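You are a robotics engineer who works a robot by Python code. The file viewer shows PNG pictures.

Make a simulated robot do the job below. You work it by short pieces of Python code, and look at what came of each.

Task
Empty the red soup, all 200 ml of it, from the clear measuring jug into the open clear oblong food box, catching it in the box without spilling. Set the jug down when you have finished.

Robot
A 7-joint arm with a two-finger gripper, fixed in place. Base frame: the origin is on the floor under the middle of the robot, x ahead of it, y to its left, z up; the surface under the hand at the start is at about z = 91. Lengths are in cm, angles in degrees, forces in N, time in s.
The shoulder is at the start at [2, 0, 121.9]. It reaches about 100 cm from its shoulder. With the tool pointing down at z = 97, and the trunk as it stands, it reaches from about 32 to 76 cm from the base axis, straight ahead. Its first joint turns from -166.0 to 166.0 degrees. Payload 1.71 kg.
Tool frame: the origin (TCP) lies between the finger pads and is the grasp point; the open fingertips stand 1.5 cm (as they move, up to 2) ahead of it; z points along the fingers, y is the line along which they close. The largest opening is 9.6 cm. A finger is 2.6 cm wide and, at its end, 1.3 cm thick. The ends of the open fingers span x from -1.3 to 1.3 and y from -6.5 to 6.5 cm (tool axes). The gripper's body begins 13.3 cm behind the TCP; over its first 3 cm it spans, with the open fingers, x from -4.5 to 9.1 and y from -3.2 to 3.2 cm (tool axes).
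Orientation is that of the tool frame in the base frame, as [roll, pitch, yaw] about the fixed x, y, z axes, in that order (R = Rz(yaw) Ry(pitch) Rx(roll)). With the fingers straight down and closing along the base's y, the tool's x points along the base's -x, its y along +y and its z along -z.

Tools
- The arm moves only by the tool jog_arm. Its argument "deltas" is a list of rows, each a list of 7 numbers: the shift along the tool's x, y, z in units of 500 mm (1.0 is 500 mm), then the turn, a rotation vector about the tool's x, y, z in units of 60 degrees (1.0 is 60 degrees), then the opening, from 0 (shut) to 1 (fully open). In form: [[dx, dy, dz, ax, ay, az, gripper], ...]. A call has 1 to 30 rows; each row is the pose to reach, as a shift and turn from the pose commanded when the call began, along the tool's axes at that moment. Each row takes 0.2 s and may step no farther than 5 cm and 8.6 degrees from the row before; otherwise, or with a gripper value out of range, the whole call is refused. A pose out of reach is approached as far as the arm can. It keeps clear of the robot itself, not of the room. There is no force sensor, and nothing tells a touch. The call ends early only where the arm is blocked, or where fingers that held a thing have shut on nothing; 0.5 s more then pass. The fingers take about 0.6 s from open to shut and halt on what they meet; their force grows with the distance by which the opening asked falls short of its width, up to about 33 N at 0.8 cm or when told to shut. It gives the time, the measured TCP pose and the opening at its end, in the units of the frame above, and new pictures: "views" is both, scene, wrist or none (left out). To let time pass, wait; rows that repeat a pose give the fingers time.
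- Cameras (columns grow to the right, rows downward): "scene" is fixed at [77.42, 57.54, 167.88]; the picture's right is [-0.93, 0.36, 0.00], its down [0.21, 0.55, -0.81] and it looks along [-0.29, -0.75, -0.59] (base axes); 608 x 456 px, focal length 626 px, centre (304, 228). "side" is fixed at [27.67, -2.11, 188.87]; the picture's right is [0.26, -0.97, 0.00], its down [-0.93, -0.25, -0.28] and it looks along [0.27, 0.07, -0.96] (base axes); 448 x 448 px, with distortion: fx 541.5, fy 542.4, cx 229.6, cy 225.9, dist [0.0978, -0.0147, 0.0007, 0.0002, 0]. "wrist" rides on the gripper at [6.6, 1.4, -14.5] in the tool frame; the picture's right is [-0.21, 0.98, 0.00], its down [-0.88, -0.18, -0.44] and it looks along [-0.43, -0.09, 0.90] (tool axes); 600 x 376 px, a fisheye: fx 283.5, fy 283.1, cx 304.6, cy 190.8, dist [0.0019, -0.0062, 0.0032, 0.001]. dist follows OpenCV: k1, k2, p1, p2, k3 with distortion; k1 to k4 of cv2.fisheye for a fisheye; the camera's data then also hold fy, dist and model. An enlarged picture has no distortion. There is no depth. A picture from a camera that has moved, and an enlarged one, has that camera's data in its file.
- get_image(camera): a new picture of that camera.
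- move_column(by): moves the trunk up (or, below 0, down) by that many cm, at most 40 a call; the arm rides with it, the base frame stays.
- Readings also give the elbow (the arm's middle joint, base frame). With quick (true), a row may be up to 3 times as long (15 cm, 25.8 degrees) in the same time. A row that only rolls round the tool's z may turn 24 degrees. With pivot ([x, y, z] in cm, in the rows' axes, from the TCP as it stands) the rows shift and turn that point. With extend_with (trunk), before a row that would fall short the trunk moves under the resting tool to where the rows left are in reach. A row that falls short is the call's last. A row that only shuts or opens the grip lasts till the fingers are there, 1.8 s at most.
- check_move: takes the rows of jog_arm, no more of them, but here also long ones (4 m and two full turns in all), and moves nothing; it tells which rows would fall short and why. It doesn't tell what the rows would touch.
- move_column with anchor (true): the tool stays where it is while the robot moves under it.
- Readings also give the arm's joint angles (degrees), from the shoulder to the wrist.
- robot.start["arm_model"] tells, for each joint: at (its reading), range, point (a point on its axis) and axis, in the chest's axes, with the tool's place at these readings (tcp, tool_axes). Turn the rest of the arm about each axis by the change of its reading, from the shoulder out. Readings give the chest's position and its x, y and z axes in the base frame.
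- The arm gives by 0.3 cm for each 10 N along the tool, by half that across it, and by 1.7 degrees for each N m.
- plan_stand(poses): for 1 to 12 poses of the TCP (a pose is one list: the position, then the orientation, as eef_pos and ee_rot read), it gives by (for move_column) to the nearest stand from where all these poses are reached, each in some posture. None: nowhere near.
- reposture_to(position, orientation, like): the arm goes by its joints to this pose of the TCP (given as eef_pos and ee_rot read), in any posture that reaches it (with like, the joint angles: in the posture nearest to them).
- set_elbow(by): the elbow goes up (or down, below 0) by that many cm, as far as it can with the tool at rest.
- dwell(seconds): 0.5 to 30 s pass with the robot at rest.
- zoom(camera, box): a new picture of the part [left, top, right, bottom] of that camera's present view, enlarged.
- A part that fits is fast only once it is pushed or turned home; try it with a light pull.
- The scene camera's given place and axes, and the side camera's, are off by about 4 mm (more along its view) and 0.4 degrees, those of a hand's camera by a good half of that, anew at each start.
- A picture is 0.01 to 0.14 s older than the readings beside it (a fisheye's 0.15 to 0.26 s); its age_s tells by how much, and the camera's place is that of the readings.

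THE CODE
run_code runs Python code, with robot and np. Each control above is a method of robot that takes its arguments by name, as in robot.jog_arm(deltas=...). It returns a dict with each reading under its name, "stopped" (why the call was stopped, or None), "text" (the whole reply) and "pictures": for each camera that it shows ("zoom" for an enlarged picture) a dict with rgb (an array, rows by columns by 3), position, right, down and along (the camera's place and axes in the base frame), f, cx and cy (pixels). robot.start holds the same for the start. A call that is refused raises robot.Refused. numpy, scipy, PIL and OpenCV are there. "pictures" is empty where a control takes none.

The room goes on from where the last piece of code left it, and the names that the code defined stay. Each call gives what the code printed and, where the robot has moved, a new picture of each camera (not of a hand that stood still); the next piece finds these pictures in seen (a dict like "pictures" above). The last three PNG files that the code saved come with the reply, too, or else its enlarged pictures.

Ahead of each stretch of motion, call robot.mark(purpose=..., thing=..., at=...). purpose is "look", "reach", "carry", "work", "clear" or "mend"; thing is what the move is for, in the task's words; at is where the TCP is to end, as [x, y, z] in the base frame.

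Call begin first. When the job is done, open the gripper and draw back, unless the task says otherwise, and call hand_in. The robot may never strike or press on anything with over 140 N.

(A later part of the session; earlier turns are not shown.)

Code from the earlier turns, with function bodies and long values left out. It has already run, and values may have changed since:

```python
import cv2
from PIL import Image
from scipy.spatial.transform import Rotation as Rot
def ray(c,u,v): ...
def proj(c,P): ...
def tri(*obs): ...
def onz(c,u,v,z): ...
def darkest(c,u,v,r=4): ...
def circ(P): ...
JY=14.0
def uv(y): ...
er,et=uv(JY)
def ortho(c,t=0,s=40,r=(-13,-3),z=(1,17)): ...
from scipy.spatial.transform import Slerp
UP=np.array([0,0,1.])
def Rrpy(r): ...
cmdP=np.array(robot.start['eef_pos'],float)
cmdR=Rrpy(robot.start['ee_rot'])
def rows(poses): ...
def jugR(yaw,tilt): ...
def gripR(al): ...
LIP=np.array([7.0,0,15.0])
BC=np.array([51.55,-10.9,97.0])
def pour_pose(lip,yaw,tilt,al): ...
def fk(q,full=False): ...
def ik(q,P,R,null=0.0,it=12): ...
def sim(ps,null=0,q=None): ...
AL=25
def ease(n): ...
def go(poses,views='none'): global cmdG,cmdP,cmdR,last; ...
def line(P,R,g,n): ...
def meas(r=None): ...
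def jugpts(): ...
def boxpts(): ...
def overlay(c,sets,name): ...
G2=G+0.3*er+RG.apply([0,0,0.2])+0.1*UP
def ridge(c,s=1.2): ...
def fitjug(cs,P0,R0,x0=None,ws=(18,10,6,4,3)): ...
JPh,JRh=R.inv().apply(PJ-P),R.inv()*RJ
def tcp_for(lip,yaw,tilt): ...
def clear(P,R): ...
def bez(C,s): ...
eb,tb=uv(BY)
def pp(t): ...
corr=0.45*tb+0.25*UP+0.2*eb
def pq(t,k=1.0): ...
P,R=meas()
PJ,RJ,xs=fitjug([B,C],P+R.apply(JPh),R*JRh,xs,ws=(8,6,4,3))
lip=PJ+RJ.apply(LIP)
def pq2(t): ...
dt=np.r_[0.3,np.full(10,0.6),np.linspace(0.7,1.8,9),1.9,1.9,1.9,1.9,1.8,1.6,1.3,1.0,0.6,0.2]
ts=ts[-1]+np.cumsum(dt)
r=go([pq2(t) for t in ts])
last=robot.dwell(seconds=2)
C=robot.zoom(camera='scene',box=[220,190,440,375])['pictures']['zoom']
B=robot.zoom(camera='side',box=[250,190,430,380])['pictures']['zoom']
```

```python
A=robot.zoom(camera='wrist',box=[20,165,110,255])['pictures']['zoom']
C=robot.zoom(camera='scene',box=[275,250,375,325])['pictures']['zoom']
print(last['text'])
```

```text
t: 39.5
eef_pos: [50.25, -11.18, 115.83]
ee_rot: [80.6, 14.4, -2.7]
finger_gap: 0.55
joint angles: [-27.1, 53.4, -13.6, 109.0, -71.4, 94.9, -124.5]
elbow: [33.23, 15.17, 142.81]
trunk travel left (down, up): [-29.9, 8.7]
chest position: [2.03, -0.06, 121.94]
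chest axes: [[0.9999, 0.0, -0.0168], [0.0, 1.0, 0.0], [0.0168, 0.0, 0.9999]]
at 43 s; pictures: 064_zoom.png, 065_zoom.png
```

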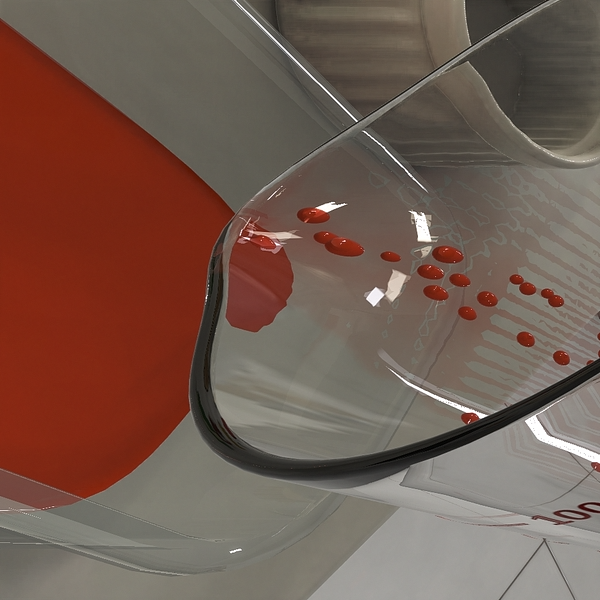

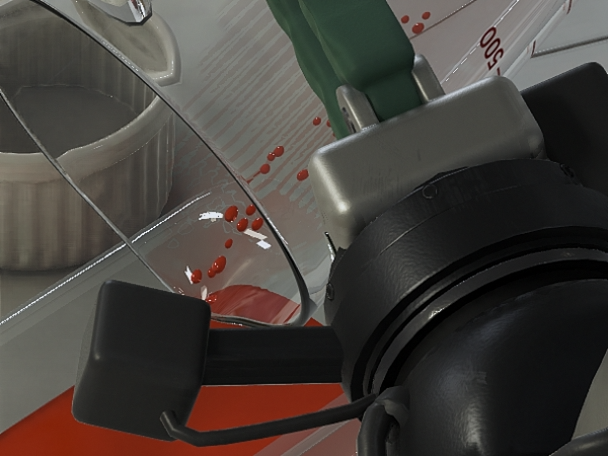

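```python
Re=jugR(JY,-2.5)*gripR(AL); Pe=G2+1.8*UP
sl=Slerp([0,1],Rot.concatenate([cmdR,Re]))
ps=[(bez([cmdP,cmdP-7*eb+2*UP,cmdP+3*eb+8*UP,Pe+12*UP,Pe],s),sl(1-(1-s)**1.5),0.0) for s in ease(30)]
cl=[]
for p,r,g in ps:
    l=p+r.apply(JPh+JRh.apply(LIP))-BC; cl.append(float(clear(p,r)[0]))
    print(p.round(1),round(np.degrees(np.arccos((r*JRh).apply(UP)[2]))),round(l@eb,1),round(l@tb,1),round(l[2],1),cl[-1],float(clear(p,r)[1]))
c=robot.check_move(deltas=rows(ps));print(c['text'])
if min(cl[:5])>1.4 and min(cl[6:])>2.2 and 'every row' in c['text']:
    robot.mark(purpose='carry',thing='clear measuring jug',at=G2.round(1).tolist())
    go(ps)
    P,R=meas(); print(P-cmdP,(cmdR.inv()*R).as_rotvec(degrees=True))
    B=robot.zoom(camera='side',box=[280,60,420,200])['pictures']['zoom']
    C=robot.zoom(camera='scene',box=[80,240,300,415])['pictures']['zoom']
    PJ,RJ,xs=fitjug([B,C],P+R.apply(JPh),R*JRh)
    print(PJ,RJ.as_euler('ZYX',degrees=True))
```

```text
[ 50.4 -11.1 116. ] 110 -1.2 0.6 1.6 1.6 7.6
[ 50.2 -11.2 116. ] 109 -1.0 0.6 1.7 1.7 7.7
[ 49.9 -11.3 116.2] 106 -0.6 0.5 1.8 1.9 7.9
[ 49.5 -11.5 116.4] 103 -0.0 0.5 2.1 2.1 8.1
[ 49.1 -11.6 116.6] 99 0.8 0.4 2.6 2.6 8.6
[ 48.8 -11.8 116.9] 94 1.8 0.3 3.2 3.2 9.2
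[ 48.6 -11.9 117.3] 89 3.1 0.2 4.1 4.1 10.1
[ 48.6 -12.  117.7] 83 4.6 0.0 5.1 5.2 11.2
[ 48.8 -12.  118. ] 77 6.4 -0.2 6.4 5.0 10.9
[ 49.2 -12.  118.4] 71 8.3 -0.5 7.8 4.7 10.7
[ 49.9 -11.9 118.6] 65 10.3 -0.8 9.3 4.7 10.7
[ 50.7 -11.9 118.7] 58 12.5 -1.2 10.9 4.6 10.6
[ 51.8 -11.8 118.7] 52 14.6 -1.6 12.4 4.7 10.7
[ 53.1 -11.7 118.4] 46 16.7 -2.2 13.8 4.7 10.7
[ 54.4 -11.7 118. ] 40 18.6 -2.7 15.0 4.7 10.7
[ 55.8 -11.7 117.3] 34 20.5 -3.4 15.9 5.1 10.6
[ 57.3 -11.7 116.4] 29 22.1 -4.0 16.6 6.4 10.4
[ 58.7 -11.7 115.2] 24 23.6 -4.6 16.9 6.9 10.0
[ 60.  -11.8 114. ] 20 24.8 -5.3 17.0 6.7 9.5
[ 61.2 -11.9 112.5] 16 25.8 -5.8 16.8 5.9 8.8
[ 62.2 -12.  111. ] 12 26.6 -6.3 16.3 5.5 8.0
[ 63.  -12.1 109.4] 9 27.2 -6.8 15.6 5.6 7.1
[ 63.7 -12.2 107.9] 7 27.6 -7.1 14.8 4.9 6.1
[ 64.2 -12.2 106.4] 5 27.9 -7.4 13.9 4.0 5.1
[ 64.5 -12.3 105.1] 3 28.1 -7.6 13.0 3.5 4.1
[ 64.7 -12.3 103.9] 2 28.1 -7.7 12.1 3.5 3.2
[ 64.8 -12.3 103. ] 2 28.2 -7.8 11.3 3.6 2.4
[ 64.9 -12.4 102.2] 1 28.2 -7.8 10.7 3.7 1.8
[ 64.9 -12.4 101.8] 1 28.2 -7.8 10.3 3.7 1.3
[ 64.9 -12.4 101.6] 1 28.2 -7.8 10.2 3.7 1.2
every row is in reach
None t: 49.2
eef_pos: [64.79, -12.56, 101.47]
ee_rot: [-175.2, -64.8, -80.5]
finger_gap: 0.55
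joint angles: [-22.7, 58.3, -18.4, 93.6, -69.5, 54.3, -32.9]
elbow: [35.72, 12.64, 139.84]
joints allow a turn about the tool's z of: [300.0, -140.0]
trunk travel left (down, up): [-29.9, 8.7]
chest position: [2.05, -0.06, 121.94]
chest axes: [[0.9999, 0.0, -0.0169], [0.0, 1.0, 0.0], [0.0169, 0.0, 0.9999]]
[-0.07564524 -0.20053734 -0.14547635] [-0.33438282 -0.11639358 -0.34947809]
fit [ 0.05  0.02  0.14  0.09 -1.24 -0.74] med 0.49 [np.int64(72), np.int64(64)]
[73.67066968 -9.57694683 92.4234489 ] [15.81672778  0.31845018  0.65010566]
at 49 s; pictures: scene, wrist, side, 068_zoom.png, 069_zoom.png
```

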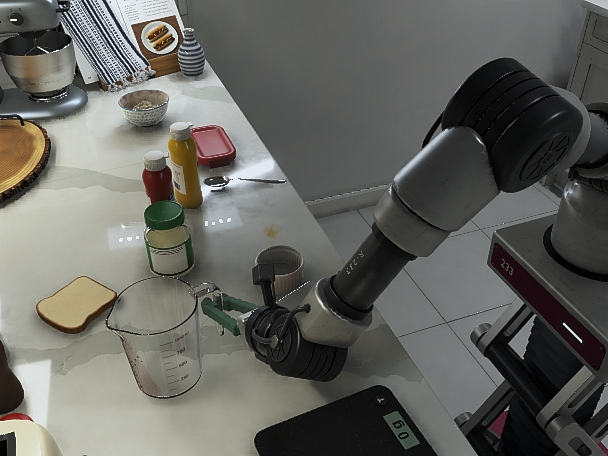

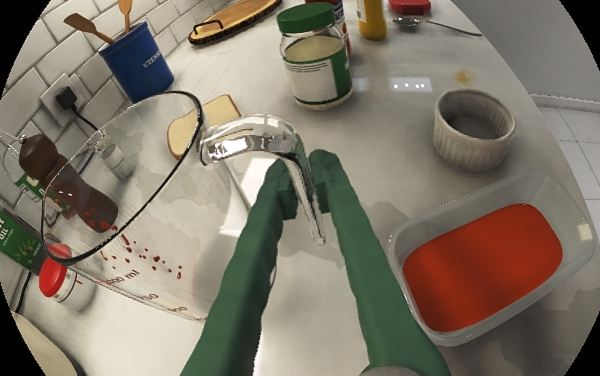

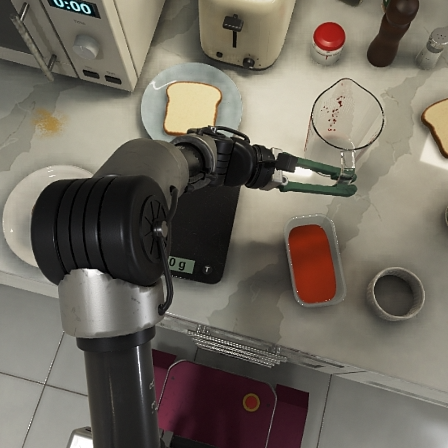

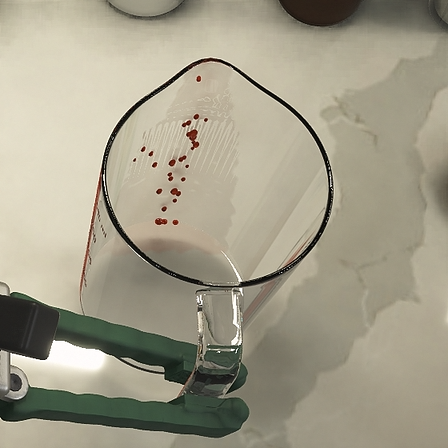

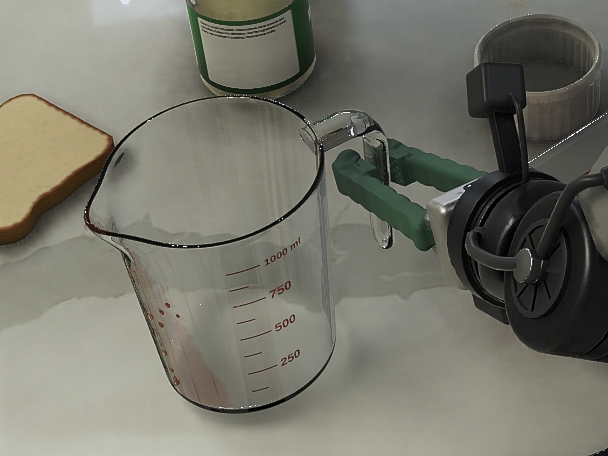

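```python
Pd=cmdP-1.75*UP
robot.mark(purpose='carry',thing='clear measuring jug',at=Pd.round(1).tolist())
go(line(Pd,jugR(JY,-1.8)*gripR(AL),0.0,6))
P,R=meas(); print(P-cmdP,(cmdR.inv()*R).as_rotvec(degrees=True))
B=robot.zoom(camera='side',box=[280,60,420,200])['pictures']['zoom']
C=robot.zoom(camera='scene',box=[80,240,300,415])['pictures']['zoom']
PJ,RJ,xs=fitjug([B,C],P+R.apply(JPh),R*JRh,xs)
print(PJ,RJ.as_euler('ZYX',degrees=True))
```

```text
None t: 50.5
eef_pos: [64.66, -12.59, 99.88]
ee_rot: [-174.6, -64.9, -81.0]
finger_gap: 0.55
joint angles: [-22.7, 60.3, -18.6, 93.1, -70.0, 53.6, -31.2]
elbow: [36.49, 12.99, 138.77]
joints allow a turn about the tool's z of: [300.0, -140.0]
trunk travel left (down, up): [-29.9, 8.7]
chest position: [2.02, -0.05, 121.94]
chest axes: [[0.9999, 0.0, -0.0166], [0.0, 1.0, 0.0], [0.0166, 0.0, 0.9999]]
[-0.20564524 -0.23053734  0.01452365] [0.1089948  0.0015857  0.48750977]
fit [ 0.12 -0.06  0.13  0.27 -1.35 -1.  ] med 0.49 [np.int64(72), np.int64(62)]
[73.69219281 -9.67473872 90.87802485] [15.59793471 -0.02712935  0.70055424]
at 51 s; pictures: scene, wrist, side, 072_zoom.png, 073_zoom.png
```

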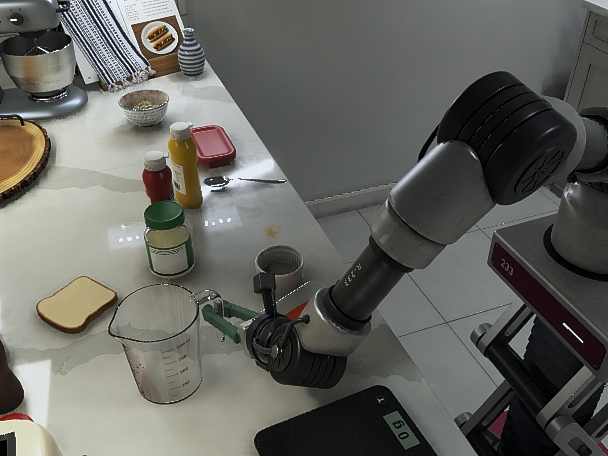

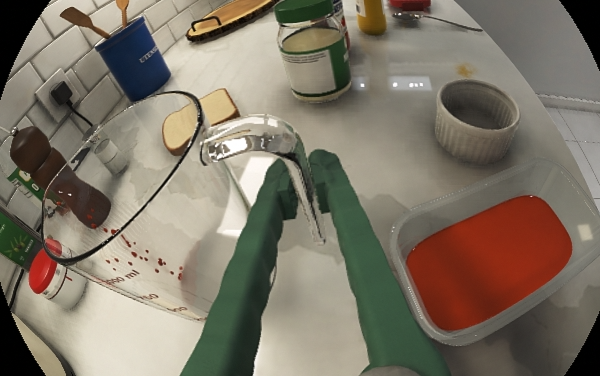

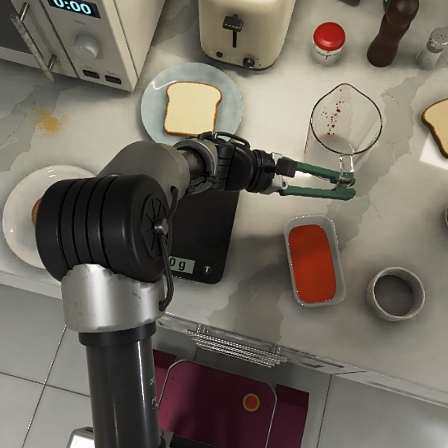

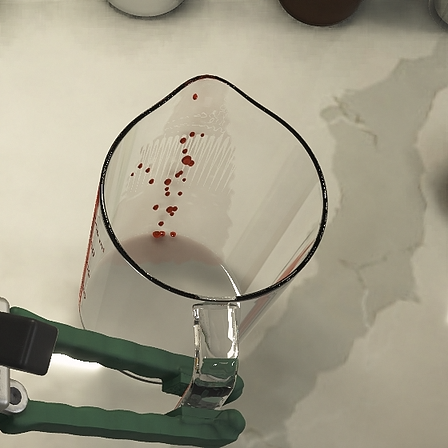

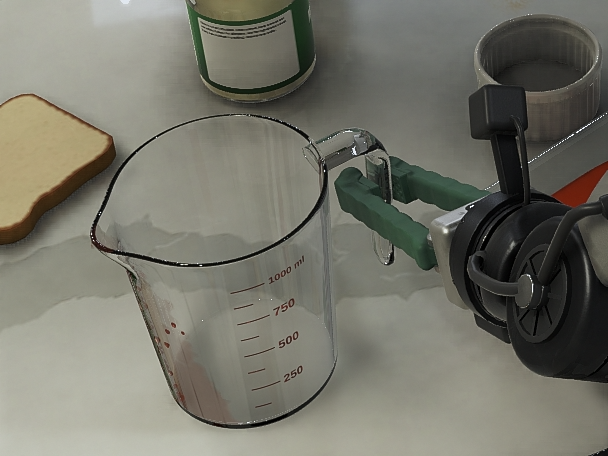

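```python
bk=-cmdR.apply([0,0,1]); Pf=cmdP+16*bk+7*UP-2*er
robot.mark(purpose='clear',thing='clear measuring jug',at=Pf.round(1).tolist())
ps=[(cmdP,cmdR,0.17),(cmdP,cmdR,0.29)]
for s in ease(14):
    ps.append((bez([cmdP,cmdP+8*bk,cmdP+14*bk,Pf],s),cmdR,float(0.29+0.71*np.clip((s-0.55)/0.4,0,1))))
go(ps)
B=robot.zoom(camera='side',box=[200,150,448,448])['pictures']['zoom']
C=robot.zoom(camera='scene',box=[80,230,400,430])['pictures']['zoom']
E=robot.zoom(camera='scene',box=[230,255,370,385])['pictures']['zoom']
```

```text
None t: 54.5
eef_pos: [59.0, 0.97, 113.55]
ee_rot: [-176.4, -64.8, -79.3]
finger_gap: 9.51
joint angles: [-34.8, 43.1, -13.2, 98.3, -59.9, 70.8, -40.4]
elbow: [27.29, 16.54, 148.64]
joints allow a turn about the tool's z of: [300.0, -130.0]
trunk travel left (down, up): [-29.9, 8.7]
chest position: [2.02, -0.06, 121.94]
chest axes: [[0.9999, 0.0, -0.0167], [0.0, 1.0, 0.0], [0.0167, 0.0, 0.9999]]
at 55 s; pictures: scene, wrist, side, 076_zoom.png, 077_zoom.png, 078_zoom.png
```

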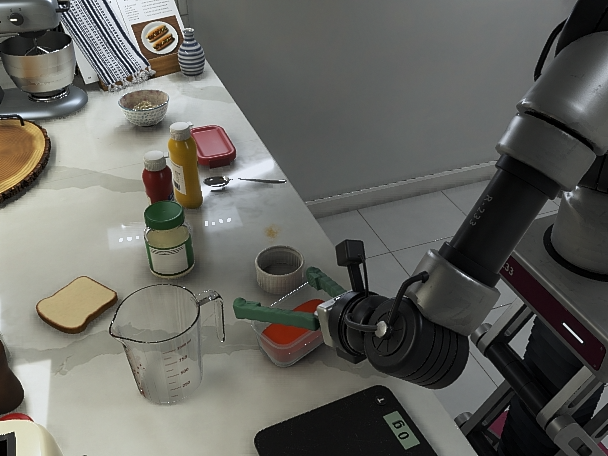

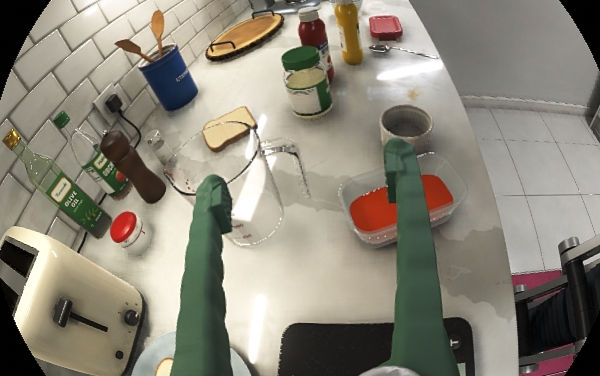

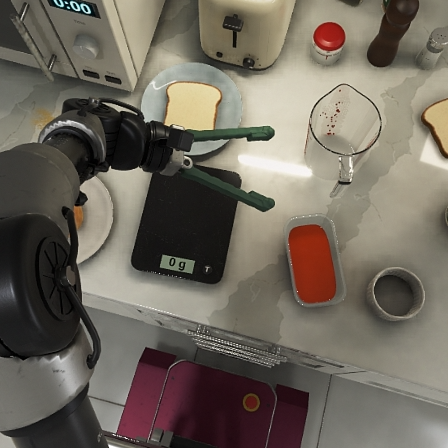

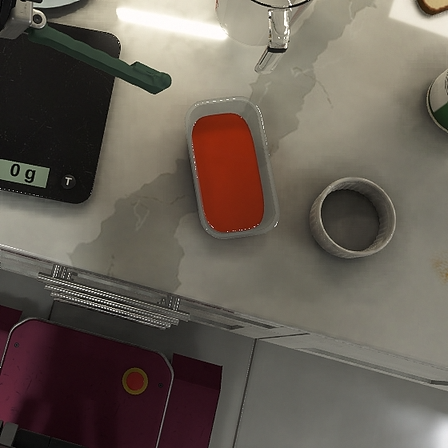

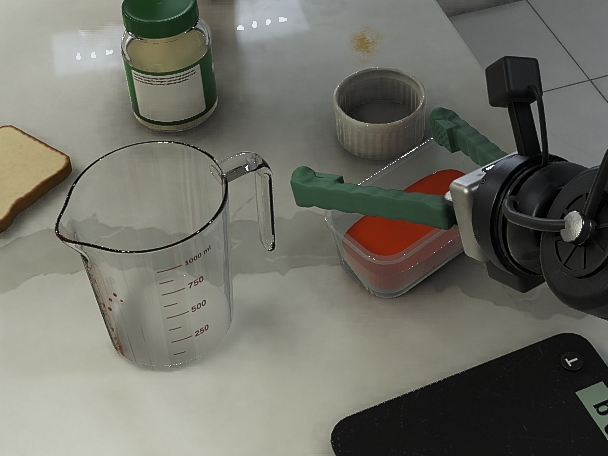

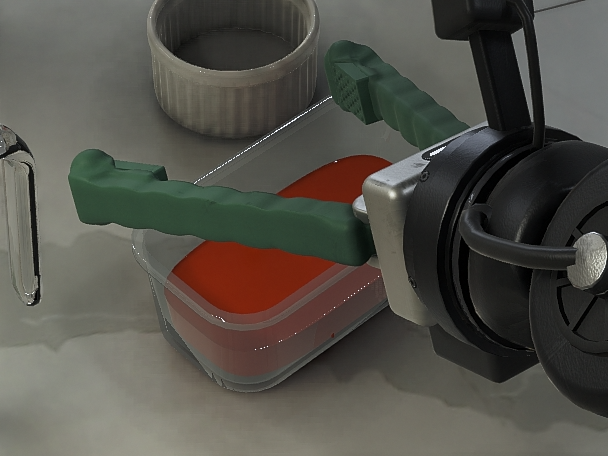

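```python
F=robot.zoom(camera='side',box=[260,200,375,315])['pictures']['zoom']
H=robot.zoom(camera='scene',box=[260,310,360,385])['pictures']['zoom']
I=robot.zoom(camera='wrist',box=[325,140,485,275])['pictures']['zoom']
im=F['rgb'].astype(int); m=((im[...,0]>2.2*im[...,1])&(im[...,0]>70)).astype(np.uint8)
ct=max(cv2.findContours(m,cv2.RETR_EXTERNAL,cv2.CHAIN_APPROX_NONE)[0],key=len)[:,0]
for z in (93,93.25,93.5,93.75,94,94.25):
    Q=np.array([onz(F,u,v,z)[:2] for u,v in ct],np.float32)
    d=[round(cv2.pointPolygonTest(Q,tuple(map(float,onz(E,u,v,z)[:2])),True),2) for u,v in [(205,241),(285,186),(325,164),(360,155)]]
    print(z,round(cv2.contourArea(Q),1),d)
```

```text
93 95.4 [-0.65, -0.8, -0.93, -1.1]
93.25 94.9 [-0.51, -0.66, -0.75, -0.85]
93.5 94.4 [-0.38, -0.53, -0.58, -0.61]
93.75 93.9 [-0.25, -0.37, -0.39, -0.37]
94 93.4 [-0.12, -0.24, -0.18, -0.13]
94.25 92.9 [-0.0, -0.09, -0.05, 0.1]
at 55 s; pictures: 080_zoom.png, 081_zoom.png, 082_zoom.png
```

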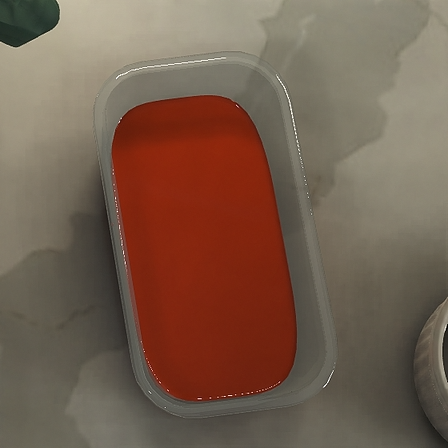

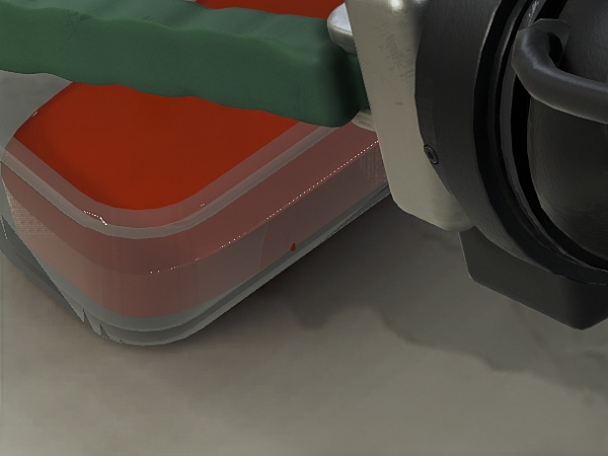

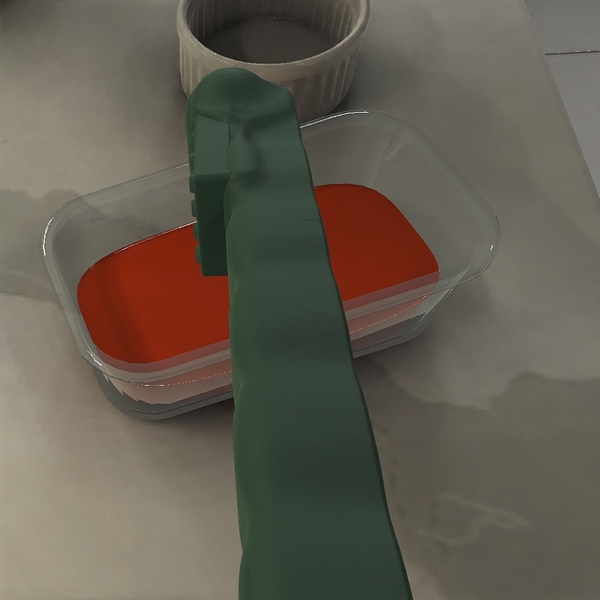

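Request:
hand_in()

```text
Handed in.
```

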